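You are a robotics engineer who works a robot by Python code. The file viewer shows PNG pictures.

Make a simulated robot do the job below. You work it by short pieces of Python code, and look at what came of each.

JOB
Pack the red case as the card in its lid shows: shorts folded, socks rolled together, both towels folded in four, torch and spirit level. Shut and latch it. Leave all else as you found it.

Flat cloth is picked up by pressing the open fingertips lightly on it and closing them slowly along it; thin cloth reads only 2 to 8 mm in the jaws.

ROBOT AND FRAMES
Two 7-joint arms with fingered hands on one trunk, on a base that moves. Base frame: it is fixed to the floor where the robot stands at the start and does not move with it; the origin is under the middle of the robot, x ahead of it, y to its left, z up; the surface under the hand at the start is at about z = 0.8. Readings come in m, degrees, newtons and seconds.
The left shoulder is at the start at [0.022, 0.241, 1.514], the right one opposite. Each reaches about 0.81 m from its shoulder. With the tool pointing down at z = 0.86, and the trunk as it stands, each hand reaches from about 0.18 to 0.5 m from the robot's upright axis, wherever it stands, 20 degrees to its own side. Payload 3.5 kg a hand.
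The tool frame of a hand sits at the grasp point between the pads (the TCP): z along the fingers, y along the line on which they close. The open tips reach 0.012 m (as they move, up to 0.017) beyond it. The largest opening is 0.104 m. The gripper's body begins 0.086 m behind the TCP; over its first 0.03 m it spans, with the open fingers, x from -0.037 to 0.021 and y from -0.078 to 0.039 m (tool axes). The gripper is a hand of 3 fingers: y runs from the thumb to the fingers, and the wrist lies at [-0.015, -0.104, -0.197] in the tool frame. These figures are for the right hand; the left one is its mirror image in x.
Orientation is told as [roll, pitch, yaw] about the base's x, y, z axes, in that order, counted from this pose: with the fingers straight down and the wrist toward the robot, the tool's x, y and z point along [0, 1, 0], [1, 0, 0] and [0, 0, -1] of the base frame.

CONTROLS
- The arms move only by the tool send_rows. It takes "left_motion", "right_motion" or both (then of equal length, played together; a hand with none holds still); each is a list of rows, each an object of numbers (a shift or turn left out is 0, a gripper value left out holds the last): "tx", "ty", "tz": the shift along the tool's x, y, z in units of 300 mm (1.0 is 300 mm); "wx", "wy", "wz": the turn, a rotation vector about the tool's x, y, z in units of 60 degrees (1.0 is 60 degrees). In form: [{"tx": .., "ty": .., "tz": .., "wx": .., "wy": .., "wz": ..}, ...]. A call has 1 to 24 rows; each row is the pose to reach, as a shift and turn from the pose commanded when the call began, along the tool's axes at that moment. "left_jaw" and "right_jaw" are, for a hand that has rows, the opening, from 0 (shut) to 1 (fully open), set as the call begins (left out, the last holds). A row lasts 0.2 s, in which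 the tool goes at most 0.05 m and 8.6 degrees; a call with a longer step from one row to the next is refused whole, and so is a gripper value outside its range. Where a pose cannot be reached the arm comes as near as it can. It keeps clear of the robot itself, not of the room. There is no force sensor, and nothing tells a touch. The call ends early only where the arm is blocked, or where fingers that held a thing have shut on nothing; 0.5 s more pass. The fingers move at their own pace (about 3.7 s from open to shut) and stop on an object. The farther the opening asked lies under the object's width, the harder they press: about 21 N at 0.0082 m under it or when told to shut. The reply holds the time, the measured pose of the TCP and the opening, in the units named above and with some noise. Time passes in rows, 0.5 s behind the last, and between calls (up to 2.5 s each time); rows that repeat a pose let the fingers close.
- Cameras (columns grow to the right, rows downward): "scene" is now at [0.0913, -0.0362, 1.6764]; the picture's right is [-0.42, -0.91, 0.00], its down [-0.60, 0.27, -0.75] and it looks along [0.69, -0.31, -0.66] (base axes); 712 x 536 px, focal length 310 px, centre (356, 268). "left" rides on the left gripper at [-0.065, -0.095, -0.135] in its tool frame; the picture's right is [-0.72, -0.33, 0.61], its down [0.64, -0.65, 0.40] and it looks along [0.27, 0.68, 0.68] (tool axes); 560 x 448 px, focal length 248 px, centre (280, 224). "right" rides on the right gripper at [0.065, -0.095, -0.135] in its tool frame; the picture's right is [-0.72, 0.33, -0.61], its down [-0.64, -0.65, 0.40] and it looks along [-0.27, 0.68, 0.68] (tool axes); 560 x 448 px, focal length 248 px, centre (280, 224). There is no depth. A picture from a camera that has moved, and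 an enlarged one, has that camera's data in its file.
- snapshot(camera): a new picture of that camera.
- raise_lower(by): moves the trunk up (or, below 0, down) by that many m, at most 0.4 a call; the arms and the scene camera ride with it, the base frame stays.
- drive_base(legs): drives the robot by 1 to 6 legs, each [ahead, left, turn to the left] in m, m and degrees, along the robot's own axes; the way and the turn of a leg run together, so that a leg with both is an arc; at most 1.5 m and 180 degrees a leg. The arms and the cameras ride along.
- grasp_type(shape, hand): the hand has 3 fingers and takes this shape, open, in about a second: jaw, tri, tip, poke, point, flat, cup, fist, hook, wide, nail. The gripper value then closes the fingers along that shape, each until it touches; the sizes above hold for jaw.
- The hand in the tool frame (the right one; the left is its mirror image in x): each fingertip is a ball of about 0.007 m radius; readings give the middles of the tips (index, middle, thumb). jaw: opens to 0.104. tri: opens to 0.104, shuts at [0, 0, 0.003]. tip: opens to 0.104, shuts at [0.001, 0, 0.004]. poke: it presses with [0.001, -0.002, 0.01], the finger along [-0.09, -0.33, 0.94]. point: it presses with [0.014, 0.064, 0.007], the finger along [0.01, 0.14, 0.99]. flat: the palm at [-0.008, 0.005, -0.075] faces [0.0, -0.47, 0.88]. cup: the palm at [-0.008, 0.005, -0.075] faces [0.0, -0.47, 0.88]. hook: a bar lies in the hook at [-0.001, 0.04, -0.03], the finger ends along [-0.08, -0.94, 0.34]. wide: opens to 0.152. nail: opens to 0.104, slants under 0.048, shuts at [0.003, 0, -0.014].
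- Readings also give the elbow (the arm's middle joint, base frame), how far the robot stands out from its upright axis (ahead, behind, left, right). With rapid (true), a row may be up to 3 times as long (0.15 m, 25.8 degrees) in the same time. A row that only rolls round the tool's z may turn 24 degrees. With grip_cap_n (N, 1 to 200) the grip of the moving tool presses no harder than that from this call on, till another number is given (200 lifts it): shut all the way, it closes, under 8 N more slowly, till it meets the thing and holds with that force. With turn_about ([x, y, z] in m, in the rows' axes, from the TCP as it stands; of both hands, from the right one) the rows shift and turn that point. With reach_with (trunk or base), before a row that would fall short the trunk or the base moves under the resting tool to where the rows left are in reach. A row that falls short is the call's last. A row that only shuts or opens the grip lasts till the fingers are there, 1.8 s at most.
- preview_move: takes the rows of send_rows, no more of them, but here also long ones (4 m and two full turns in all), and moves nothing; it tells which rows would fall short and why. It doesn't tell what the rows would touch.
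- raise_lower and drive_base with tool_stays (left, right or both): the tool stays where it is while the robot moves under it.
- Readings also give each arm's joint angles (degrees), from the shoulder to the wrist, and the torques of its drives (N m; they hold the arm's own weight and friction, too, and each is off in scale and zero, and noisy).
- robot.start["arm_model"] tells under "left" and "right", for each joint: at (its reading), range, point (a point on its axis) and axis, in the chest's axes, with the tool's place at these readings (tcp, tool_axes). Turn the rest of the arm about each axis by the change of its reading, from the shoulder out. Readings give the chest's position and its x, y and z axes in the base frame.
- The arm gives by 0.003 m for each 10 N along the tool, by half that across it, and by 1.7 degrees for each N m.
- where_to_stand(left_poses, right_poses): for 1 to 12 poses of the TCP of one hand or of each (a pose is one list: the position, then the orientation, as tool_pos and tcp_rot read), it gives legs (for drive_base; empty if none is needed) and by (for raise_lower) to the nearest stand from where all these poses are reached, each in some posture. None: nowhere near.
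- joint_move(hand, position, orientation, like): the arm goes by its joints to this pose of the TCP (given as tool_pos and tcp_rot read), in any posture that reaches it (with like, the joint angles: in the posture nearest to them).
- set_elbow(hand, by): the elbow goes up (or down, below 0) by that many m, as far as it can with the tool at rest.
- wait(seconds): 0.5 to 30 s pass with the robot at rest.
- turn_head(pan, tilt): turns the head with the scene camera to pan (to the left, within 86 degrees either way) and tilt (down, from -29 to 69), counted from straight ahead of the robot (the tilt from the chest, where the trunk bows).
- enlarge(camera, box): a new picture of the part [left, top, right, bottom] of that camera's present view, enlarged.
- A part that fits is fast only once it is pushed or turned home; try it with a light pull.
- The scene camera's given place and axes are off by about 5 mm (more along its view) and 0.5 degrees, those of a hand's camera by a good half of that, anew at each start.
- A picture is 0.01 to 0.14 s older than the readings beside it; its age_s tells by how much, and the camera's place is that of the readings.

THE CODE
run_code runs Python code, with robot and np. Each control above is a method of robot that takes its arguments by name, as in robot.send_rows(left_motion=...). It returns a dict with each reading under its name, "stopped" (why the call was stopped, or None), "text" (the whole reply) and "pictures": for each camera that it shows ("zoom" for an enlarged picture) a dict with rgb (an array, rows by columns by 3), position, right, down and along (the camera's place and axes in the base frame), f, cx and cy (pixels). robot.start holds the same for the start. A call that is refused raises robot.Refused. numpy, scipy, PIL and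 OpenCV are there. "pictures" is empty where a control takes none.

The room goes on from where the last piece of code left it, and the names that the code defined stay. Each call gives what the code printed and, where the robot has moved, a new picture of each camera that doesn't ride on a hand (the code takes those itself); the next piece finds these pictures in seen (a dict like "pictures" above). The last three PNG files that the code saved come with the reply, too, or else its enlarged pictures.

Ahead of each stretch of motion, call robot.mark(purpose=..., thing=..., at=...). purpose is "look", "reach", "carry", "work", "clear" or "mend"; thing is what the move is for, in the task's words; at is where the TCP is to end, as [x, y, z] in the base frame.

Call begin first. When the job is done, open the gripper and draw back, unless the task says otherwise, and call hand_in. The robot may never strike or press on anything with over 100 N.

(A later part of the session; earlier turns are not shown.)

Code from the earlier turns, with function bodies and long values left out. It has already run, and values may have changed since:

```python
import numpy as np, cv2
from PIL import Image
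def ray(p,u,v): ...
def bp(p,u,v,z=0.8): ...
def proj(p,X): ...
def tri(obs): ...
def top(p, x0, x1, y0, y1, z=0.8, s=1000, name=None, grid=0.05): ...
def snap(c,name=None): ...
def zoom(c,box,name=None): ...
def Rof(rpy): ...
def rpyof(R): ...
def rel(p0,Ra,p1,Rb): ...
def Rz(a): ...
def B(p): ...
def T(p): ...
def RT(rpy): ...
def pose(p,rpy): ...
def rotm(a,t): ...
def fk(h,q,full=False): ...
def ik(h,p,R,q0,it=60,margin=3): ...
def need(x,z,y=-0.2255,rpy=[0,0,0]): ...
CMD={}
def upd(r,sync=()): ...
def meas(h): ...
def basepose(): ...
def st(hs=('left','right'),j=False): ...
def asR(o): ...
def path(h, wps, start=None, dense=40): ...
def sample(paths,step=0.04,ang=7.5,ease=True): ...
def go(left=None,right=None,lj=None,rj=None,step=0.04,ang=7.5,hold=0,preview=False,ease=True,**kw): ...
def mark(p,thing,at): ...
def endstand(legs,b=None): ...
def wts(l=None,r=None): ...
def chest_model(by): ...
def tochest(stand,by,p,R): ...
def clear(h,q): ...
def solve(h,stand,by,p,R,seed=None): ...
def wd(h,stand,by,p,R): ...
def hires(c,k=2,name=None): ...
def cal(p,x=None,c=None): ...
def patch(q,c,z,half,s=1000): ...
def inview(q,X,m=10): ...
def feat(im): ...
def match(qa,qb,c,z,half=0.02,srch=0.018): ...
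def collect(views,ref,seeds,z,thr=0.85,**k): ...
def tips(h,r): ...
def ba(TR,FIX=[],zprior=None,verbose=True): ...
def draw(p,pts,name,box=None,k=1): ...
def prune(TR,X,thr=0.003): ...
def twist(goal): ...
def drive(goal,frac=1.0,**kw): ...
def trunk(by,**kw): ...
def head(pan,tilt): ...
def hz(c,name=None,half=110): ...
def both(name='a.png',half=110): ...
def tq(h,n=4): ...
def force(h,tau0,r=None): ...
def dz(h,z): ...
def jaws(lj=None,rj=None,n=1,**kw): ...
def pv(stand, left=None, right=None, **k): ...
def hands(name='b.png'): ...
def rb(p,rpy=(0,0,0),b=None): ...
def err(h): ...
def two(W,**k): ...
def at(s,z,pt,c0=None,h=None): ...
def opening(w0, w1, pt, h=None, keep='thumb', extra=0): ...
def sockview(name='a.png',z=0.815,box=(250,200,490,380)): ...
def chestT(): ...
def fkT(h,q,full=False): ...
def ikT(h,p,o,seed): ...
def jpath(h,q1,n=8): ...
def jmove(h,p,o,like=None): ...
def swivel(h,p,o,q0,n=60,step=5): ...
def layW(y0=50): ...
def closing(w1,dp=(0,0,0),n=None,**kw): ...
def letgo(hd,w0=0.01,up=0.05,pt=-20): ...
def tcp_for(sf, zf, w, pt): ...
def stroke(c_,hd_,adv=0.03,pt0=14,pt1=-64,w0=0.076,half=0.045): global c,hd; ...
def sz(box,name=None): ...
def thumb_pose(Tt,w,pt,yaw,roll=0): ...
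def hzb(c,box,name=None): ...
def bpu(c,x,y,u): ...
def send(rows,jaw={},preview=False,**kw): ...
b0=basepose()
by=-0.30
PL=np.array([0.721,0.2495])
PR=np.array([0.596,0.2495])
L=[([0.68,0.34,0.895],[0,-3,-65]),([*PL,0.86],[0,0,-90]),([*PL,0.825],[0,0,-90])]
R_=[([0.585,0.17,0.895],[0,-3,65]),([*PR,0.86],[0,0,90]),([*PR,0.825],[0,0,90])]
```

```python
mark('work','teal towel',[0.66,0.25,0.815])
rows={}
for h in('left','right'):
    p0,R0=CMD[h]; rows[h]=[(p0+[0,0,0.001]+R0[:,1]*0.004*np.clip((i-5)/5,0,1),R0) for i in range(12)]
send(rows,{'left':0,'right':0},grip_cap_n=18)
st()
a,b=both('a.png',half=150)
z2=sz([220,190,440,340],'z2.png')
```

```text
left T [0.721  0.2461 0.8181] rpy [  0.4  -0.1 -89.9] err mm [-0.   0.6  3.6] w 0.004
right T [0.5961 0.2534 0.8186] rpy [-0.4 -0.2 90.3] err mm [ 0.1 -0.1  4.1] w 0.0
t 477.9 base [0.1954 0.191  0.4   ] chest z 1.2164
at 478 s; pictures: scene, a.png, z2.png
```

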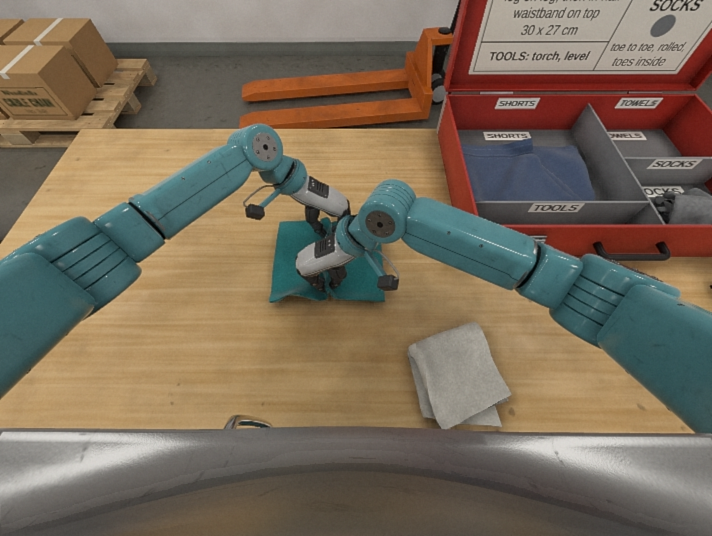

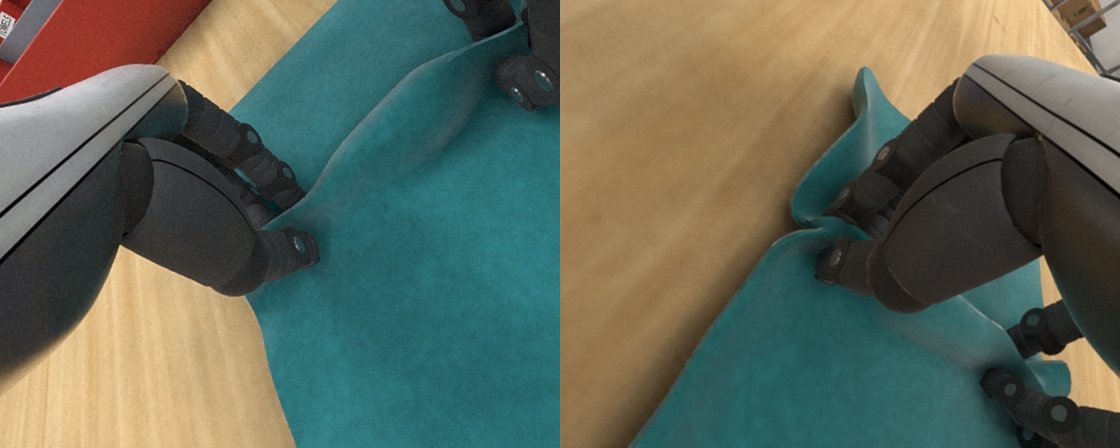

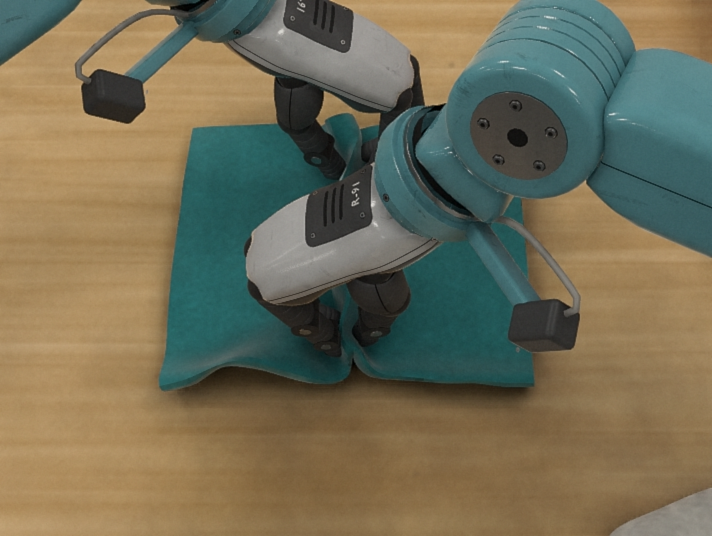

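```python
def pair(v,z,tl=0,tr=0):
    return ([0.721,v-0.004,z],[0,-tl,-90]),([0.596,v+0.004,z],[0,tr,90])
W=[pair(0.2495,0.87),pair(0.2495,0.93),pair(0.22,0.96)]
L=[w[0] for w in W]; R_=[w[1] for w in W]
t=go(left=L,right=R_,preview=True); print(t)
go(left=L,right=R_,step=0.02)
st(j=True)
a,b=both('a.png',half=170)
z2=sz([240,150,440,300],'z2.png')
```

```text
every row is in reach
left T [0.7205 0.2167 0.9605] rpy [  0.2   0.  -89.9] err mm [-0.5  0.7  0.5] w 0.0034
   q [71.3, 18.7, -57.6, 77.1, 84.6, -77.5, -42.2] tq [13.8, -0.06, 5.23, 2.76, 0.44, 0.5, -0.03] elbow [0.5312 0.5037 1.098 ]
right T [0.5957 0.2233 0.96  ] rpy [-0.2 -0.2 90.3] err mm [-0.3 -0.7  0. ] w 0.0
   q [63.5, 19.1, -60.8, 106.8, 72.4, -77.0, -15.7] tq [15.58, -2.43, 6.77, 3.07, 0.37, 0.31, 0.07] elbow [ 0.5132 -0.1257  1.061 ]
t 480.1 base [0.1954 0.191  0.4   ] chest z 1.2136
at 480 s; pictures: scene, a.png, z2.png
```

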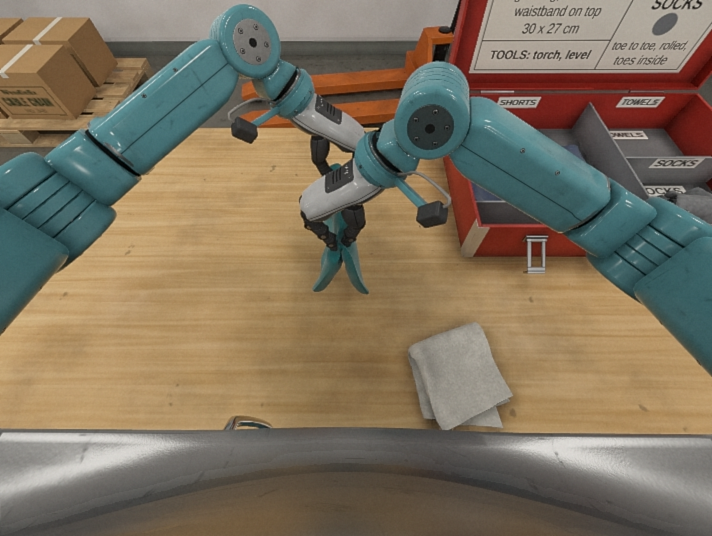

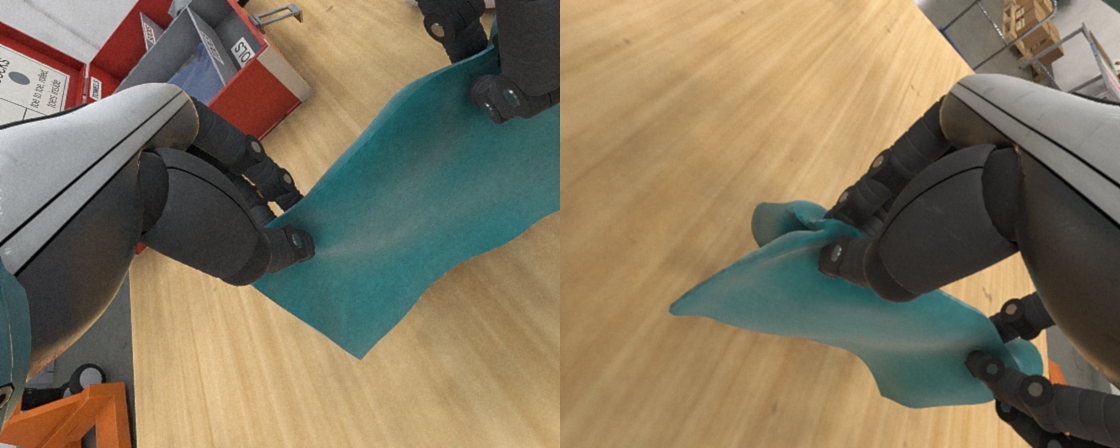

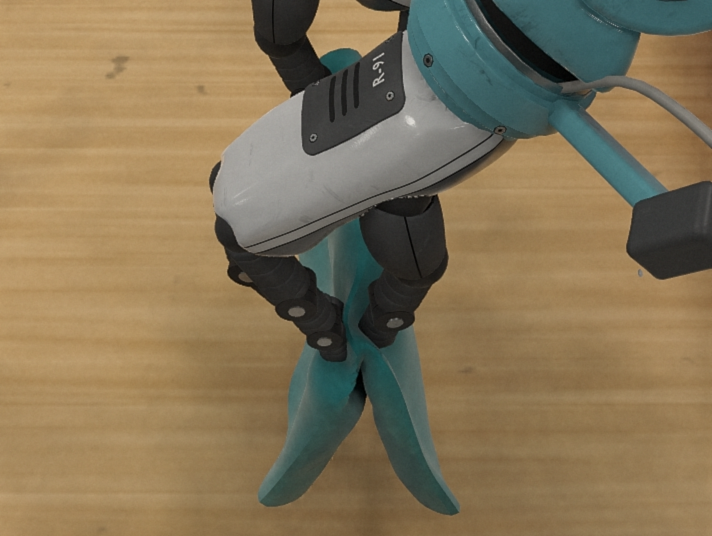

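```python
def pair2(v,z,tl,tr):
    return ([0.721,v-0.004,z],[0,tl,-90]),([0.596,v+0.004,z],[0,-tr,90])
W=[pair2(0.31,0.962,5,12),pair2(0.355,0.945,14,30),pair2(0.335,0.927,16,38),pair2(0.285,0.907,18,40),pair2(0.235,0.872,18,40),pair2(0.20,0.842,18,40),pair2(0.185,0.831,18,40)]
L=[w[0] for w in W]; R_=[w[1] for w in W]
t=go(left=L,right=R_,preview=True); print(t)
if 'every row' in t:
    mark('work','teal towel',[0.66,0.185,0.831])
    go(left=L,right=R_,step=0.02,ang=5)
    st(j=True)
    a,b=both('a.png',half=170)
    z2=sz([240,180,440,330],'z2.png')
```

```text
every row is in reach
left T [0.7208 0.1811 0.8306] rpy [  0.1  18.1 -89.9] err mm [-0.2  0.1 -0.4] w 0.0
   q [68.9, 1.1, -69.7, 53.5, 69.3, -73.8, -44.2] tq [13.28, -2.15, 3.74, 2.78, 0.23, 0.26, -0.01] elbow [0.5319 0.4086 1.078 ]
right T [0.5957 0.1888 0.8315] rpy [ -0.3 -40.1  90.3] err mm [-0.3 -0.2  0.5] w 0.0
   q [26.7, 25.9, -41.5, 87.5, 108.7, -54.9, -85.1] tq [11.05, 2.48, 3.68, 5.63, 0.5, 0.02, 0.09] elbow [ 0.3762 -0.1657  0.955 ]
t 487.4 base [0.1954 0.191  0.4   ] chest z 1.2134
at 487 s; pictures: scene, a.png, z2.png
```

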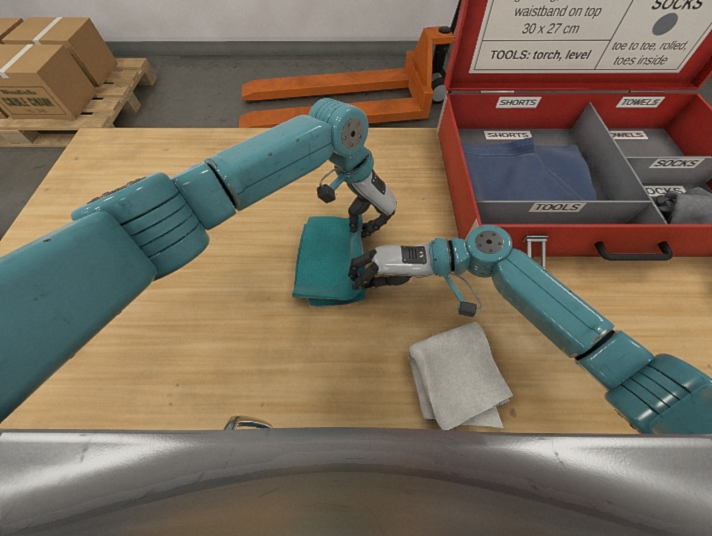

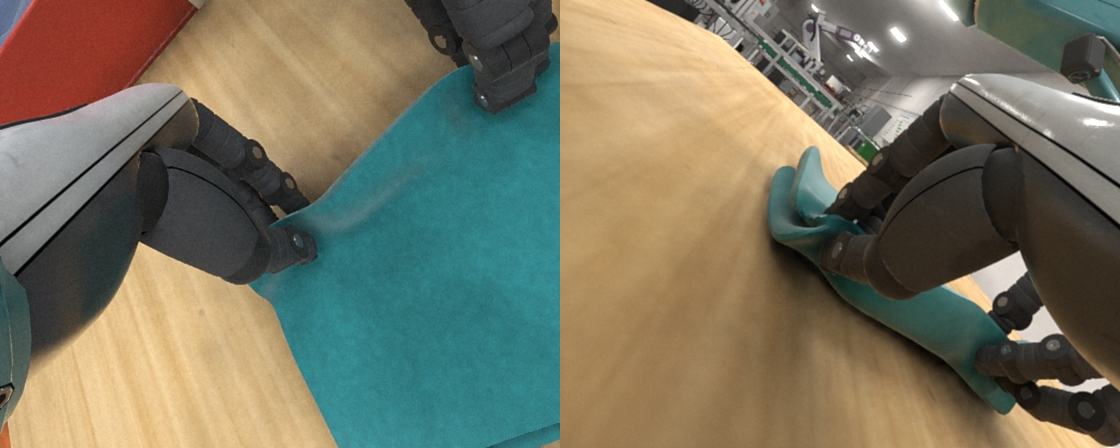

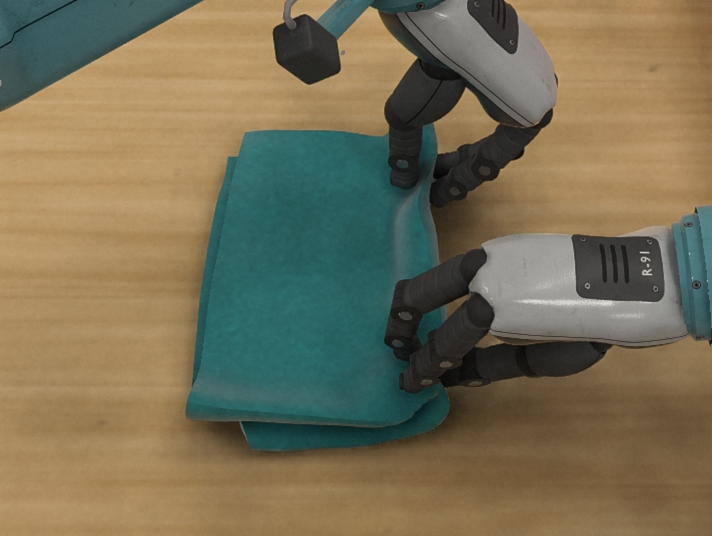

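```python
mark('clear','teal towel',[0.66,0.17,0.90])
rows={h:[(CMD[h][0]+np.array([0,-0.0012*i,0.0008*i]),CMD[h][1]) for i in range(1,7)] for h in('left','right')}
send(rows,{'left':0.035,'right':0.035})
L=[([0.722,0.165,0.865],[0,12,-90]),([0.725,0.24,0.93],[0,0,-80]),([0.70,0.42,0.945],[0,-5,-45])]
R_=[([0.596,0.15,0.85],[0,-35,90]),([0.596,0.13,0.895],[0,-20,75]),([0.60,0.11,0.92],[0,-10,50])]
t=go(left=L,right=R_,preview=True); print(t)
go(left=L,right=R_,step=0.03)
st(j=True)
a,b=hands('a.png')
z2=sz([255,195,415,315],'z2.png')
top(cal(z2),0.51,0.80,0.12,0.38,z=0.812,s=2800,name='t.png',grid=0.02)
```

```text
every row is in reach
left T [0.6998 0.4198 0.9452] rpy [  0.2  -4.9 -45. ] err mm [-0.2 -0.2  0.2] w 0.0351
   q [48.6, 56.8, -42.9, 109.4, 71.9, -59.4, -5.9] tq [9.76, 4.95, 5.28, 1.89, 0.08, 0.54, 0.04] elbow [0.3964 0.6716 1.09  ]
right T [0.6005 0.1095 0.9202] rpy [  0.1 -10.5  50.3] err mm [ 0.5 -0.5  0.2] w 0.0357
   q [33.1, 40.7, -43.8, 131.6, 41.4, -66.5, 13.4] tq [9.9, 2.96, 5.06, 4.44, 0.06, 0.52, -0.02] elbow [ 0.386  -0.2321  1.004 ]
t 491.9 base [0.1954 0.191  0.4   ] chest z 1.214
at 492 s; pictures: scene, a.png, z2.png, t.png
```

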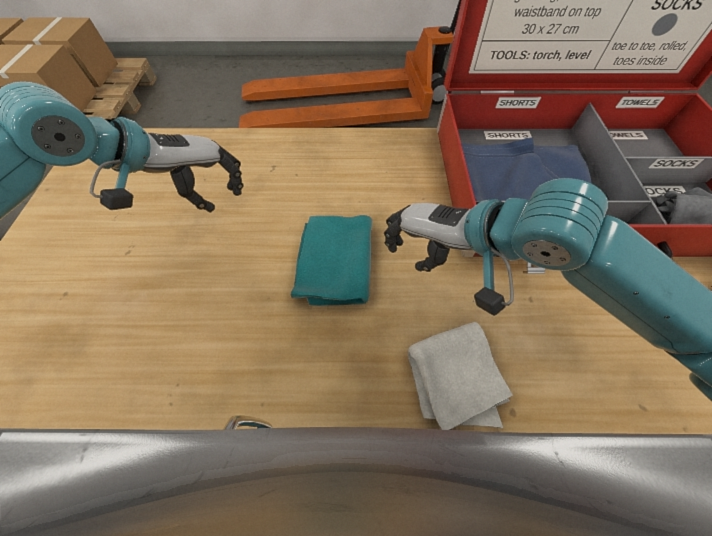

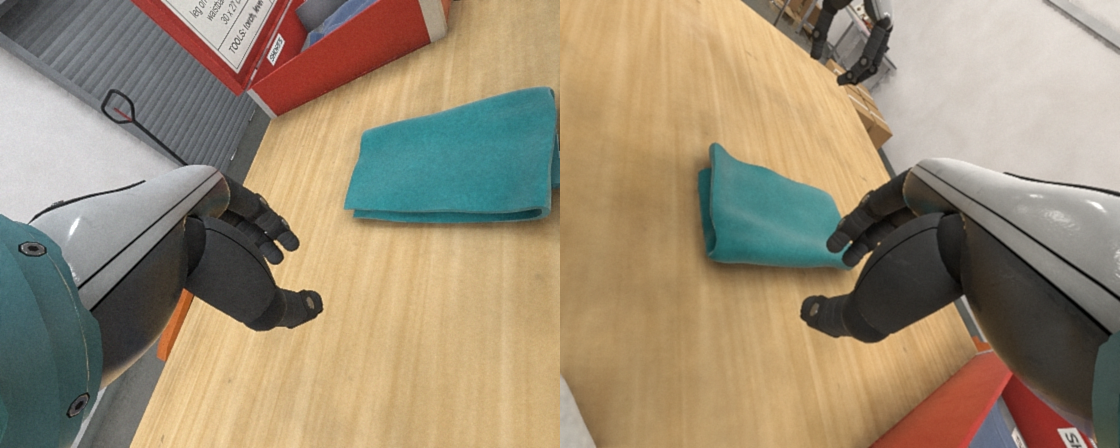

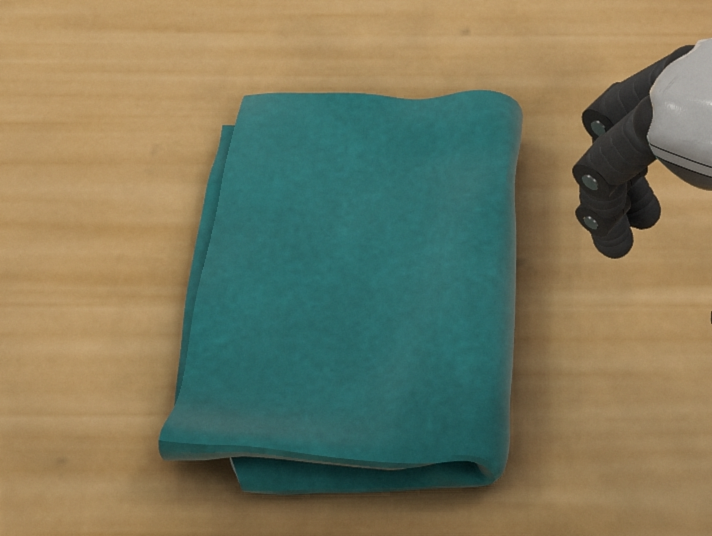

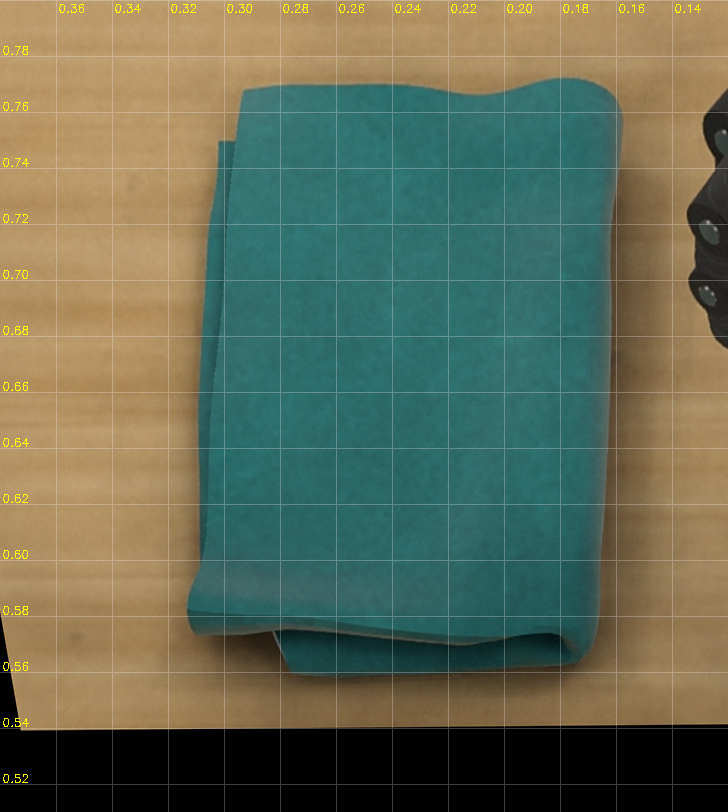

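```python
for stand in [(0.18,-0.3,20),(0.17,-0.32,30),(0.16,-0.33,40),(0.15,-0.36,50)]:
    out=[]
    for p,o in [([0.976,-0.5,0.99],[0,0,0]),([0.976,-0.5,0.825],[0,0,0]),([0.976,-0.5,0.825],[0,0,90])]:
        q,d=solve('right',stand,-0.30,p,o); out.append((None if q is None else np.round(q).astype(int).tolist(),round(float(d),3)))
    print(stand,out)
```

```text
(0.18, -0.3, 20) [([71, 13, 22, 49, -11, -75, -7], 0.552), (None, 0.583), (None, 0.704)]
(0.17, -0.32, 30) [([64, 20, 30, 61, -10, -82, -10], 0.529), ([54, 20, 34, 43, -8, -55, -9], 0.561), (None, 0.683)]
(0.16, -0.33, 40) [([57, 28, 40, 69, -9, -86, -13], 0.512), ([46, 25, 45, 53, -5, -60, -12], 0.546), (None, 0.67)]
(0.15, -0.36, 50) [([51, 34, 50, 73, -9, -88, -14], 0.501), ([38, 29, 55, 59, -3, -63, -13], 0.535), (None, 0.66)]
at 492 s; pictures: none, as the robot has not moved
```

```python
import os
print(os.listdir('pics')[:20], len(os.listdir('pics')))
im=np.hstack([np.array(Image.open('l0.png').convert('RGB').resize((560,448))),np.array(Image.open('r0.png').convert('RGB').resize((560,448)))]); Image.fromarray(im).save('c.png')
```

```text
['011_zoom.png', '645_scene.json', '1113_right.json', '1073_zoom.json', '001_scene.png', '458_zoom.json', '404_zoom.png', '693_zoom.png', '374_scene.json', '477_zoom.json', '842_zoom.json', '258_zoom.png', '511_scene.json', '703_zoom.png', '696_zoom.json', '297_scene.json', '1059_zoom.json', '990_zoom.json', '403_right.json', '885_scene.json'] 1112
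at 492 s; pictures: c.png
```

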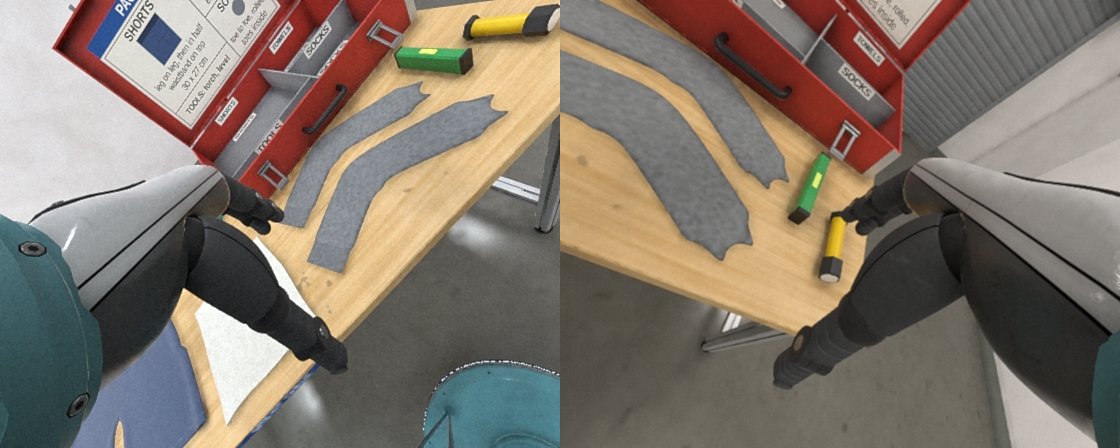

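```python
PR=np.array([0.660,0.2295])
mark('reach','teal towel',[*PR,0.82])
R_=[([0.645,0.20,0.90],[0,-3,80]),([*PR,0.865],[0,0,90]),([*PR,0.835],[0,0,90])]
L=[([0.67,0.44,0.95],[0,-8,-25]),([0.66,0.45,0.955],[0,-10,-15]),([0.655,0.45,0.955],[0,-10,-10])]
if go(left=L,right=R_,rj=0.072,step=0.025):
    go(right=dz('right',0.8192),step=0.005)
st(j=True)
b=hz('right','b.png',half=170)
z2=sz([255,195,415,315],'z2.png')
```

```text
left T [0.6546 0.4505 0.9557] rpy [  0.  -10.   -9.9] err mm [-0.4  0.5  0.7] w 0.0351
   q [33.3, 66.5, -36.9, 134.0, 34.6, -65.8, 50.0] tq [6.6, 6.7, 4.96, 2.07, -0.39, 0.48, 0.02] elbow [0.3409 0.6994 1.1   ]
right T [0.6598 0.2304 0.8226] rpy [-0.  -0.5 90.3] err mm [-0.2  0.9  3.4] w 0.0693
   q [53.7, 11.1, -60.7, 76.8, 68.9, -65.6, -42.2] tq [12.1, -2.43, 3.19, 2.83, 0.01, 0.1, -0.01] elbow [ 0.4899 -0.0851  1.016 ]
t 495.6 base [0.1954 0.191  0.4   ] chest z 1.2144
at 496 s; pictures: scene, b.png, z2.png
```

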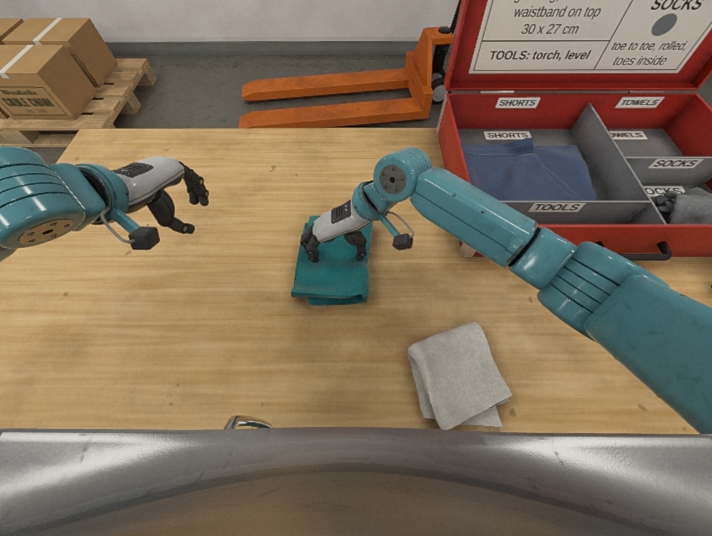

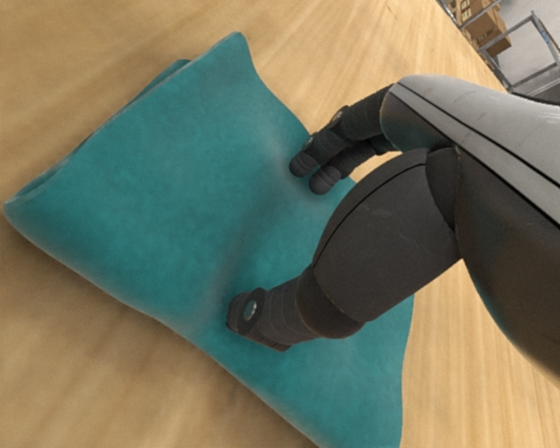

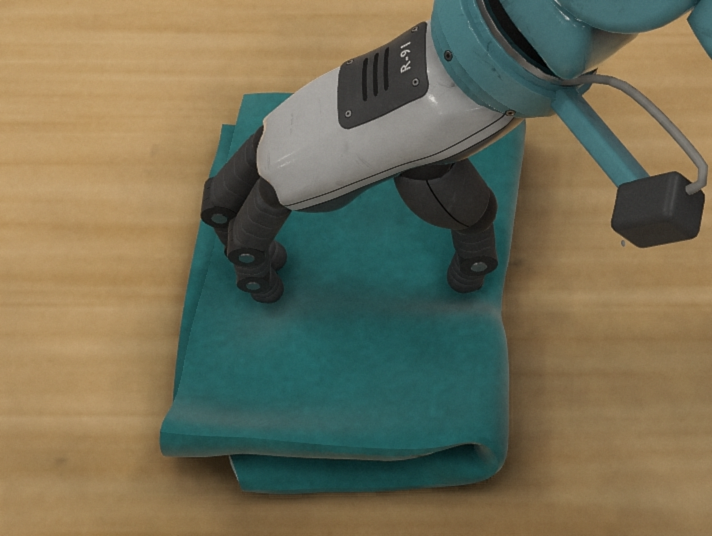

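```python
send({'right':[(CMD['right'][0]+[0,0,0.001],CMD['right'][1])]*14},{'right':0},grip_cap_n=18)
st(('right',))
b=hz('right','b.png',half=170)
z2=sz([255,195,415,315],'z2.png')
a=snap('left','a.png')
```

```text
right T [0.66   0.2309 0.8235] rpy [ 0.  -0.4 90.3] err mm [0.  1.4 3.3] w 0.0181
t 498.9 base [0.1954 0.191  0.4   ] chest z 1.2143
at 499 s; pictures: scene, b.png, z2.png, a.png
```

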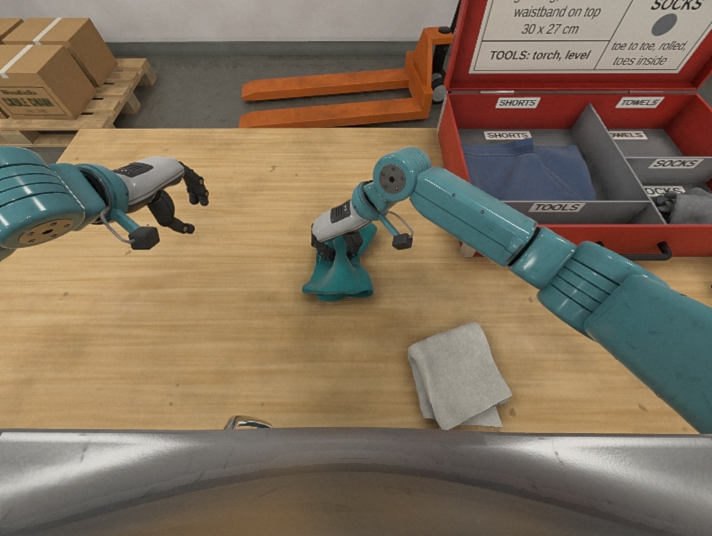

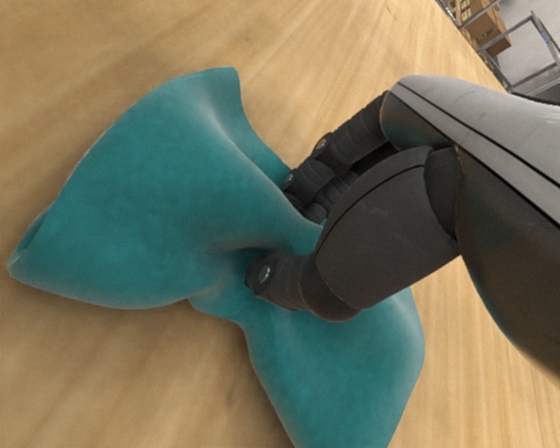

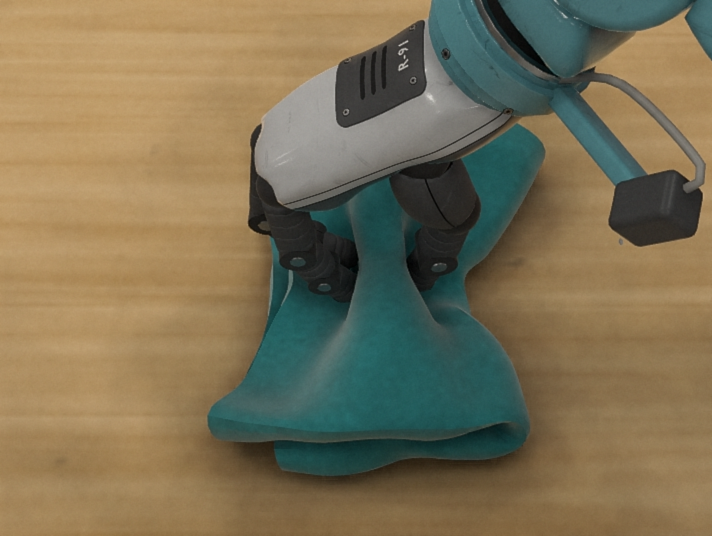

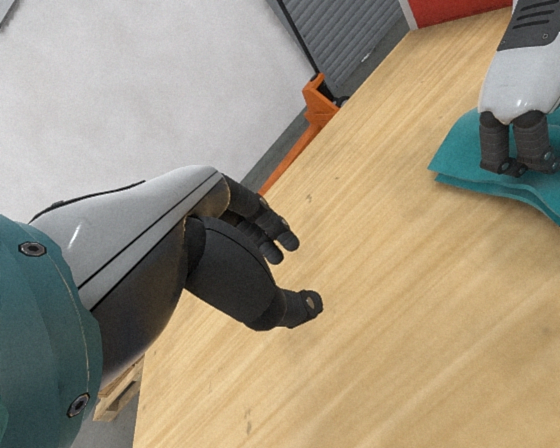

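```python
mark('carry','teal towel',[0.975,-0.5,0.83])
go(right=[([*PR,0.84],[0,0,90]),([*PR,0.895],[0,0,90])],step=0.012)
st(('right',))
b=hz('right','b.png',half=170)
z2=sz([255,185,415,305],'z2.png')
a=zoom('left',[360,40,560,240],'a.png')
```

```text
right T [0.6592 0.2291 0.8955] rpy [ 0.1 -0.3 90.1] err mm [-0.8 -0.4  0.5] w 0.0021
t 501.1 base [0.1954 0.191  0.4   ] chest z 1.2143
at 502 s; pictures: scene, b.png, z2.png, a.png
```

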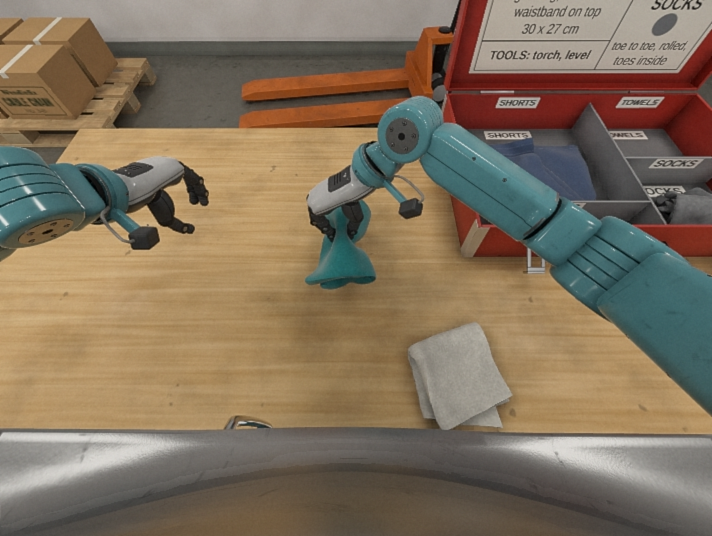

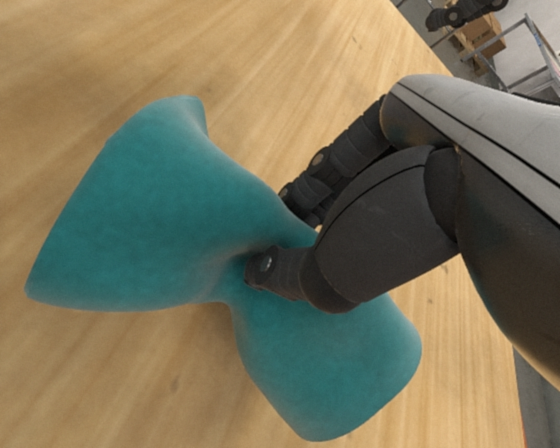

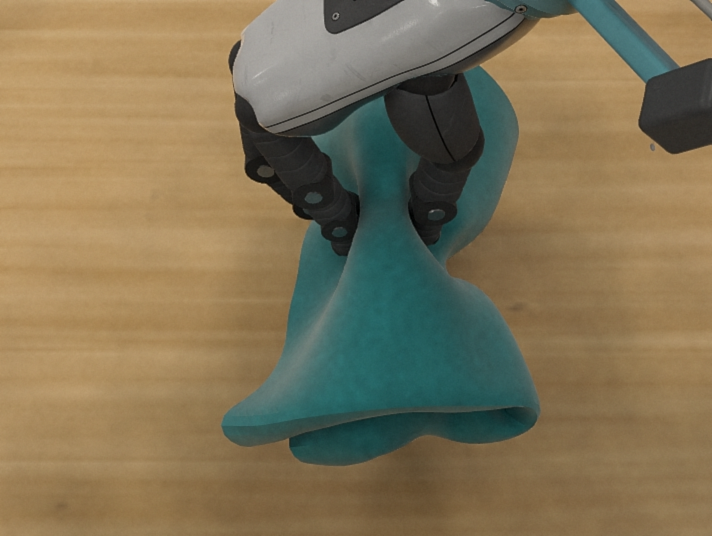

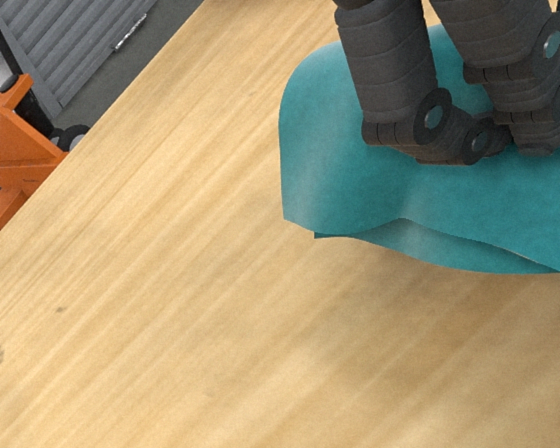

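```python
W=[([0.665,0.19,0.95],[0,0,70]),([0.68,0.07,0.995],[0,0,10])]
t=go(right=W,preview=True); print(t)
go(right=W,step=0.03,ang=6)
head(-45,50)
drive((0.155,-0.30,40))
st(j=True)
W=[([0.80,-0.36,1.0],[0,0,15]),([0.972,-0.5,0.985],[0,-2,0])]
print(go(right=W+[([0.972,-0.5,0.825],[0,-2,0])],preview=True))
p=hires('scene',2); p['cam']='scene'
top(cal(p),0.6,1.15,-0.7,0.0,z=0.882,s=1300,name='t.png',grid=0.05)
```

```text
every row is in reach
left T [0.3417 0.1893 0.9554] rpy [ -0.  -10.   29.2] err mm [0. 0. 0.] w 0.0351
right T [ 0.6008 -0.0905  0.9949] rpy [ 0.3  0.  49. ] err mm [0. 0. 0.] w 0.0
t 509.6 base [ 0.1554 -0.2985 39.    ] chest z 1.2132
left T [0.3417 0.1893 0.9554] rpy [ -0.  -10.   29.2] err mm [0. 0. 0.] w 0.0351
   q [33.4, 66.6, -36.8, 134.1, 34.7, -65.9, 50.0] tq [6.91, 6.61, 4.96, 2.02, -0.42, 0.49, 0.02] elbow [-0.0586  0.1857  1.1   ]
right T [ 0.6008 -0.0905  0.9949] rpy [ 0.3  0.  49. ] err mm [0. 0. 0.] w 0.0
   q [56.6, 30.0, -46.5, 122.2, 34.8, -101.3, 49.4] tq [14.58, 0.8, 6.17, 3.08, -0.29, 0.35, 0.02] elbow [ 0.606  -0.4124  1.05  ]
t 509.6 base [ 0.1554 -0.2985 39.    ] chest z 1.2132
every row is in reach
at 510 s; pictures: scene, t.png
```

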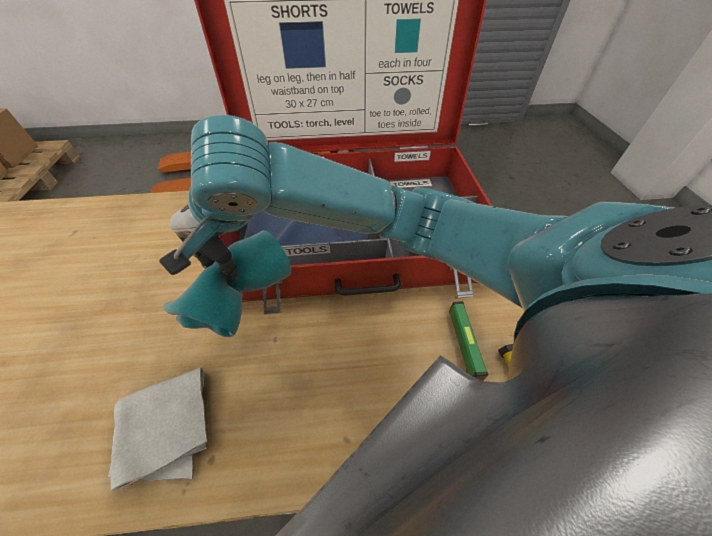

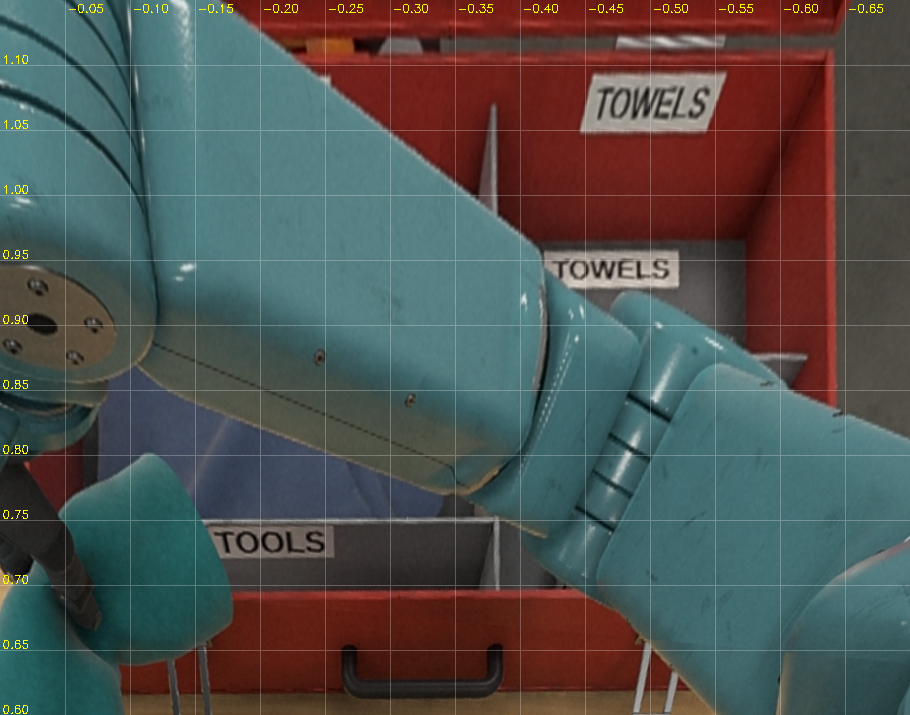

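```python
W=[([0.80,-0.34,1.0],[0,0,20]),([0.955,-0.485,0.99],[0,-1,2]),([0.97,-0.498,0.96],[0,-1,0]),([0.97,-0.498,0.90],[0,-1,0])]
go(right=W,step=0.03,ang=6)
st(('right',),j=True)
b=hzb('right',[60,60,500,412],'b.png')
z2=sz([340,120,520,255],'z2.png')
```

```text
right T [ 0.9705 -0.4973  0.9008] rpy [ 0.  -1.1 -0.1] err mm [0.5 0.7 0.8] w 0.0
   q [37.2, 62.5, -17.1, 61.8, 46.1, -57.2, 26.1] tq [11.76, 14.65, 6.2, 3.57, -0.13, 0.35, 0.08] elbow [ 0.5943 -0.5918  1.099 ]
t 515.4 base [ 0.1554 -0.2989 39.    ] chest z 1.2138
at 516 s; pictures: scene, b.png, z2.png
```

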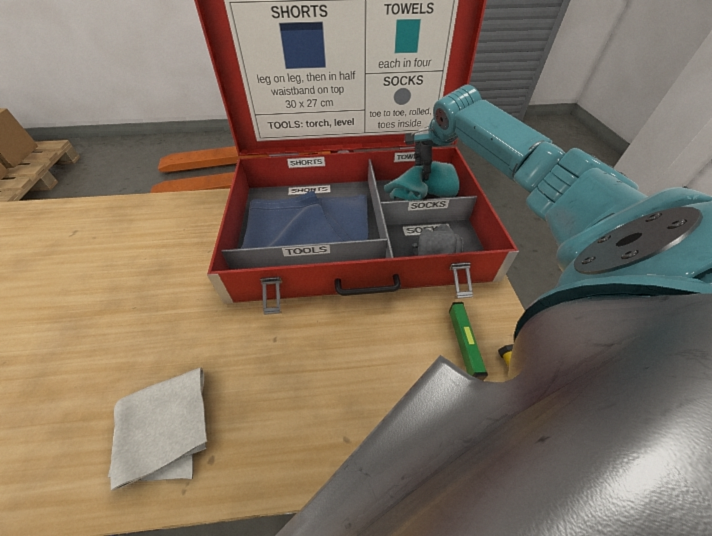

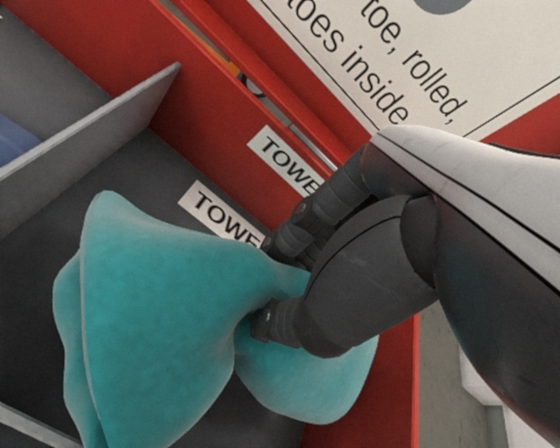

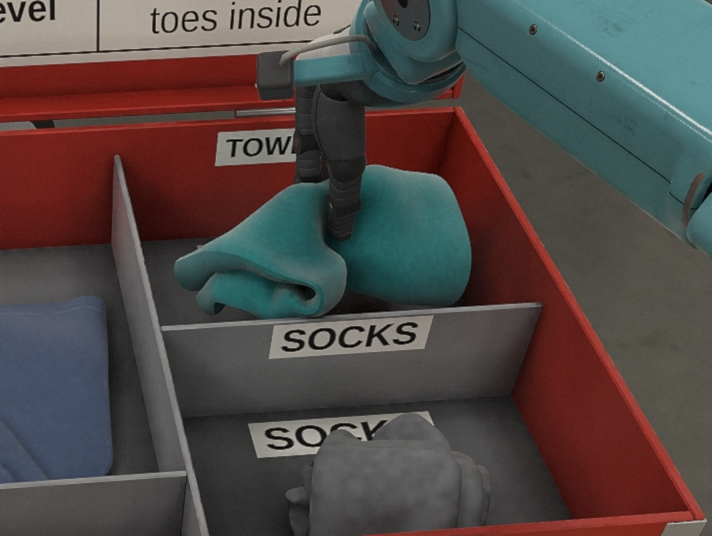

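```python
go(right=[([0.97,-0.498,0.84],[0,-0.5,0])],step=0.012)
go(right=[([0.97,-0.498,0.8262],[0,-0.5,0])],step=0.005)
st(('right',),j=True)
b=hzb('right',[60,96,500,448],'b.png')
z2=sz([360,140,500,245],'z2.png')
```

```text
right T [ 0.9704 -0.4971  0.8328] rpy [ 0.2 -0.8 -0. ] err mm [0.4 0.9 6.6] w 0.0
   q [37.2, 56.0, -18.5, 51.1, 44.2, -48.0, 22.2] tq [6.39, 10.0, 2.04, 0.56, 0.0, -0.21, -0.05] elbow [ 0.5931 -0.5681  1.073 ]
t 518.6 base [ 0.1554 -0.2989 39.    ] chest z 1.214
at 519 s; pictures: scene, b.png, z2.png
```

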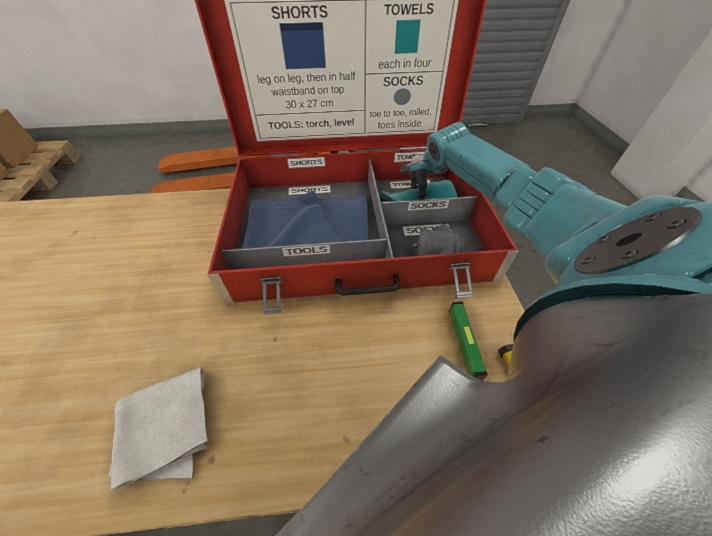

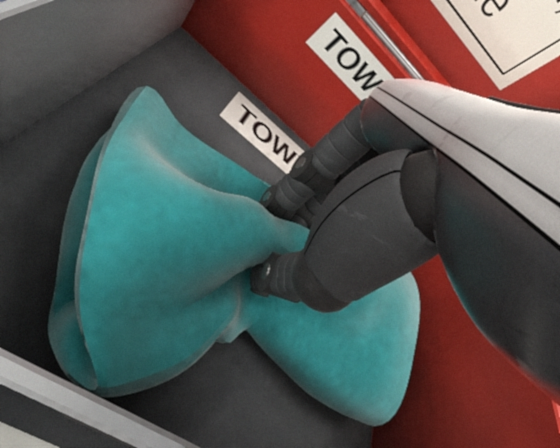

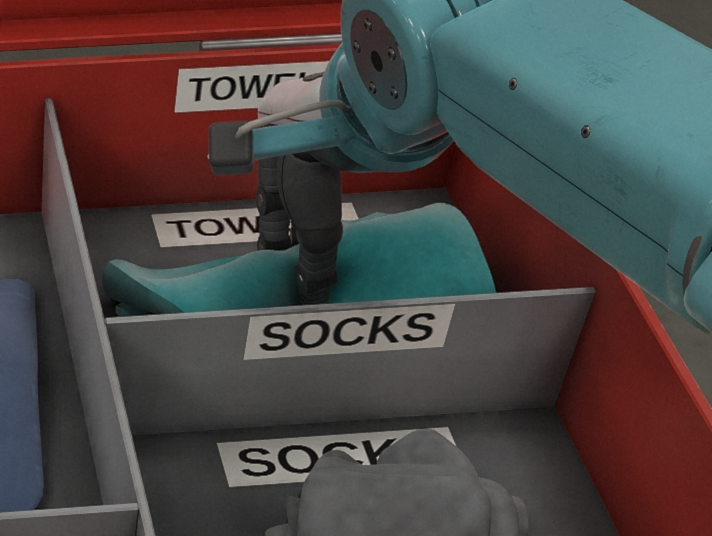

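```python
mark('clear','teal towel',[0.95,-0.49,0.96])
p0,R0=CMD['right']
rows=[(p0+[0,0,0.003-0.002*min(1,i/8)],R0) for i in range(14)]
send({'right':rows},{'right':0.074})
st(('right',))
b=hzb('right',[60,96,500,448],'b.png')
z2=sz([360,140,500,245],'z2.png')
```

```text
right T [ 0.9704 -0.4972  0.8292] rpy [ 0.1 -0.7 -0.1] err mm [0.4 0.8 2. ] w 0.0561
t 521.4 base [ 0.1554 -0.2989 39.    ] chest z 1.2138
at 521 s; pictures: scene, b.png, z2.png
```

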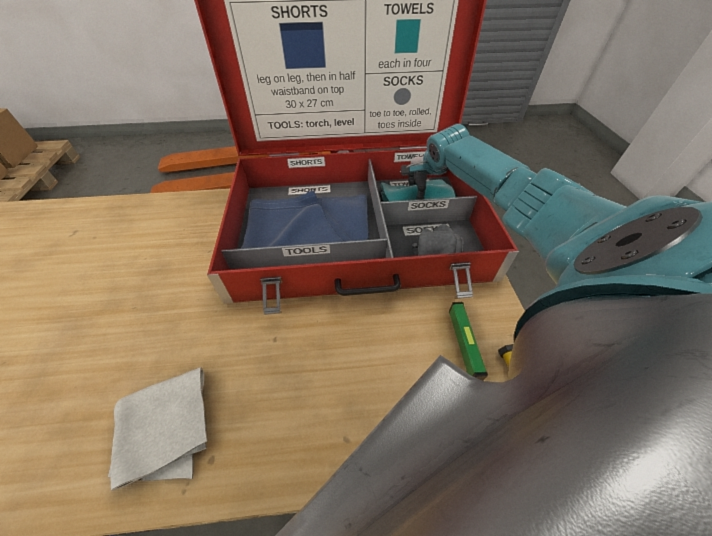

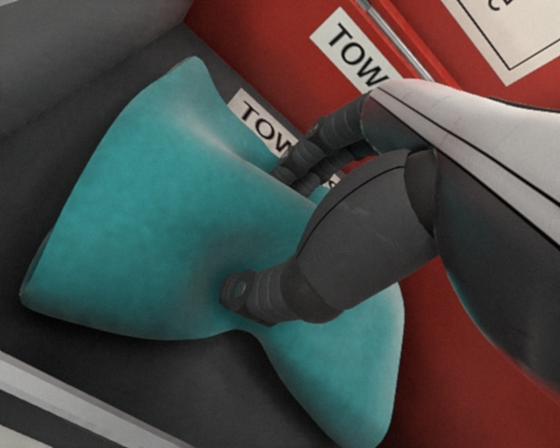

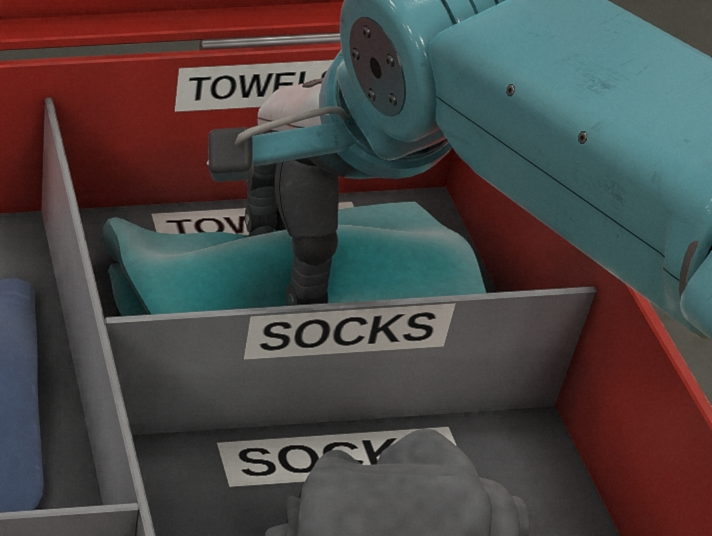

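```python
p0,R0=CMD['right']
send({'right':[(p0,R0)]*6},{'right':0.084})
st(('right',))
b=hzb('right',[60,96,500,448],'b.png')
go(right=[([0.97,-0.498,0.88],[0,-0.5,0]),([0.955,-0.49,0.955],[0,-5,0])],step=0.025)
a=hzb('right',[60,96,500,448],'a.png')
z2=sz([360,140,500,245],'z2.png')
```

```text
right T [ 0.9704 -0.4972  0.8275] rpy [ 0.1 -0.7 -0. ] err mm [0.4 0.8 0.3] w 0.0766
t 524.2 base [ 0.1554 -0.2989 39.    ] chest z 1.2139
at 526 s; pictures: scene, b.png, a.png, z2.png
```

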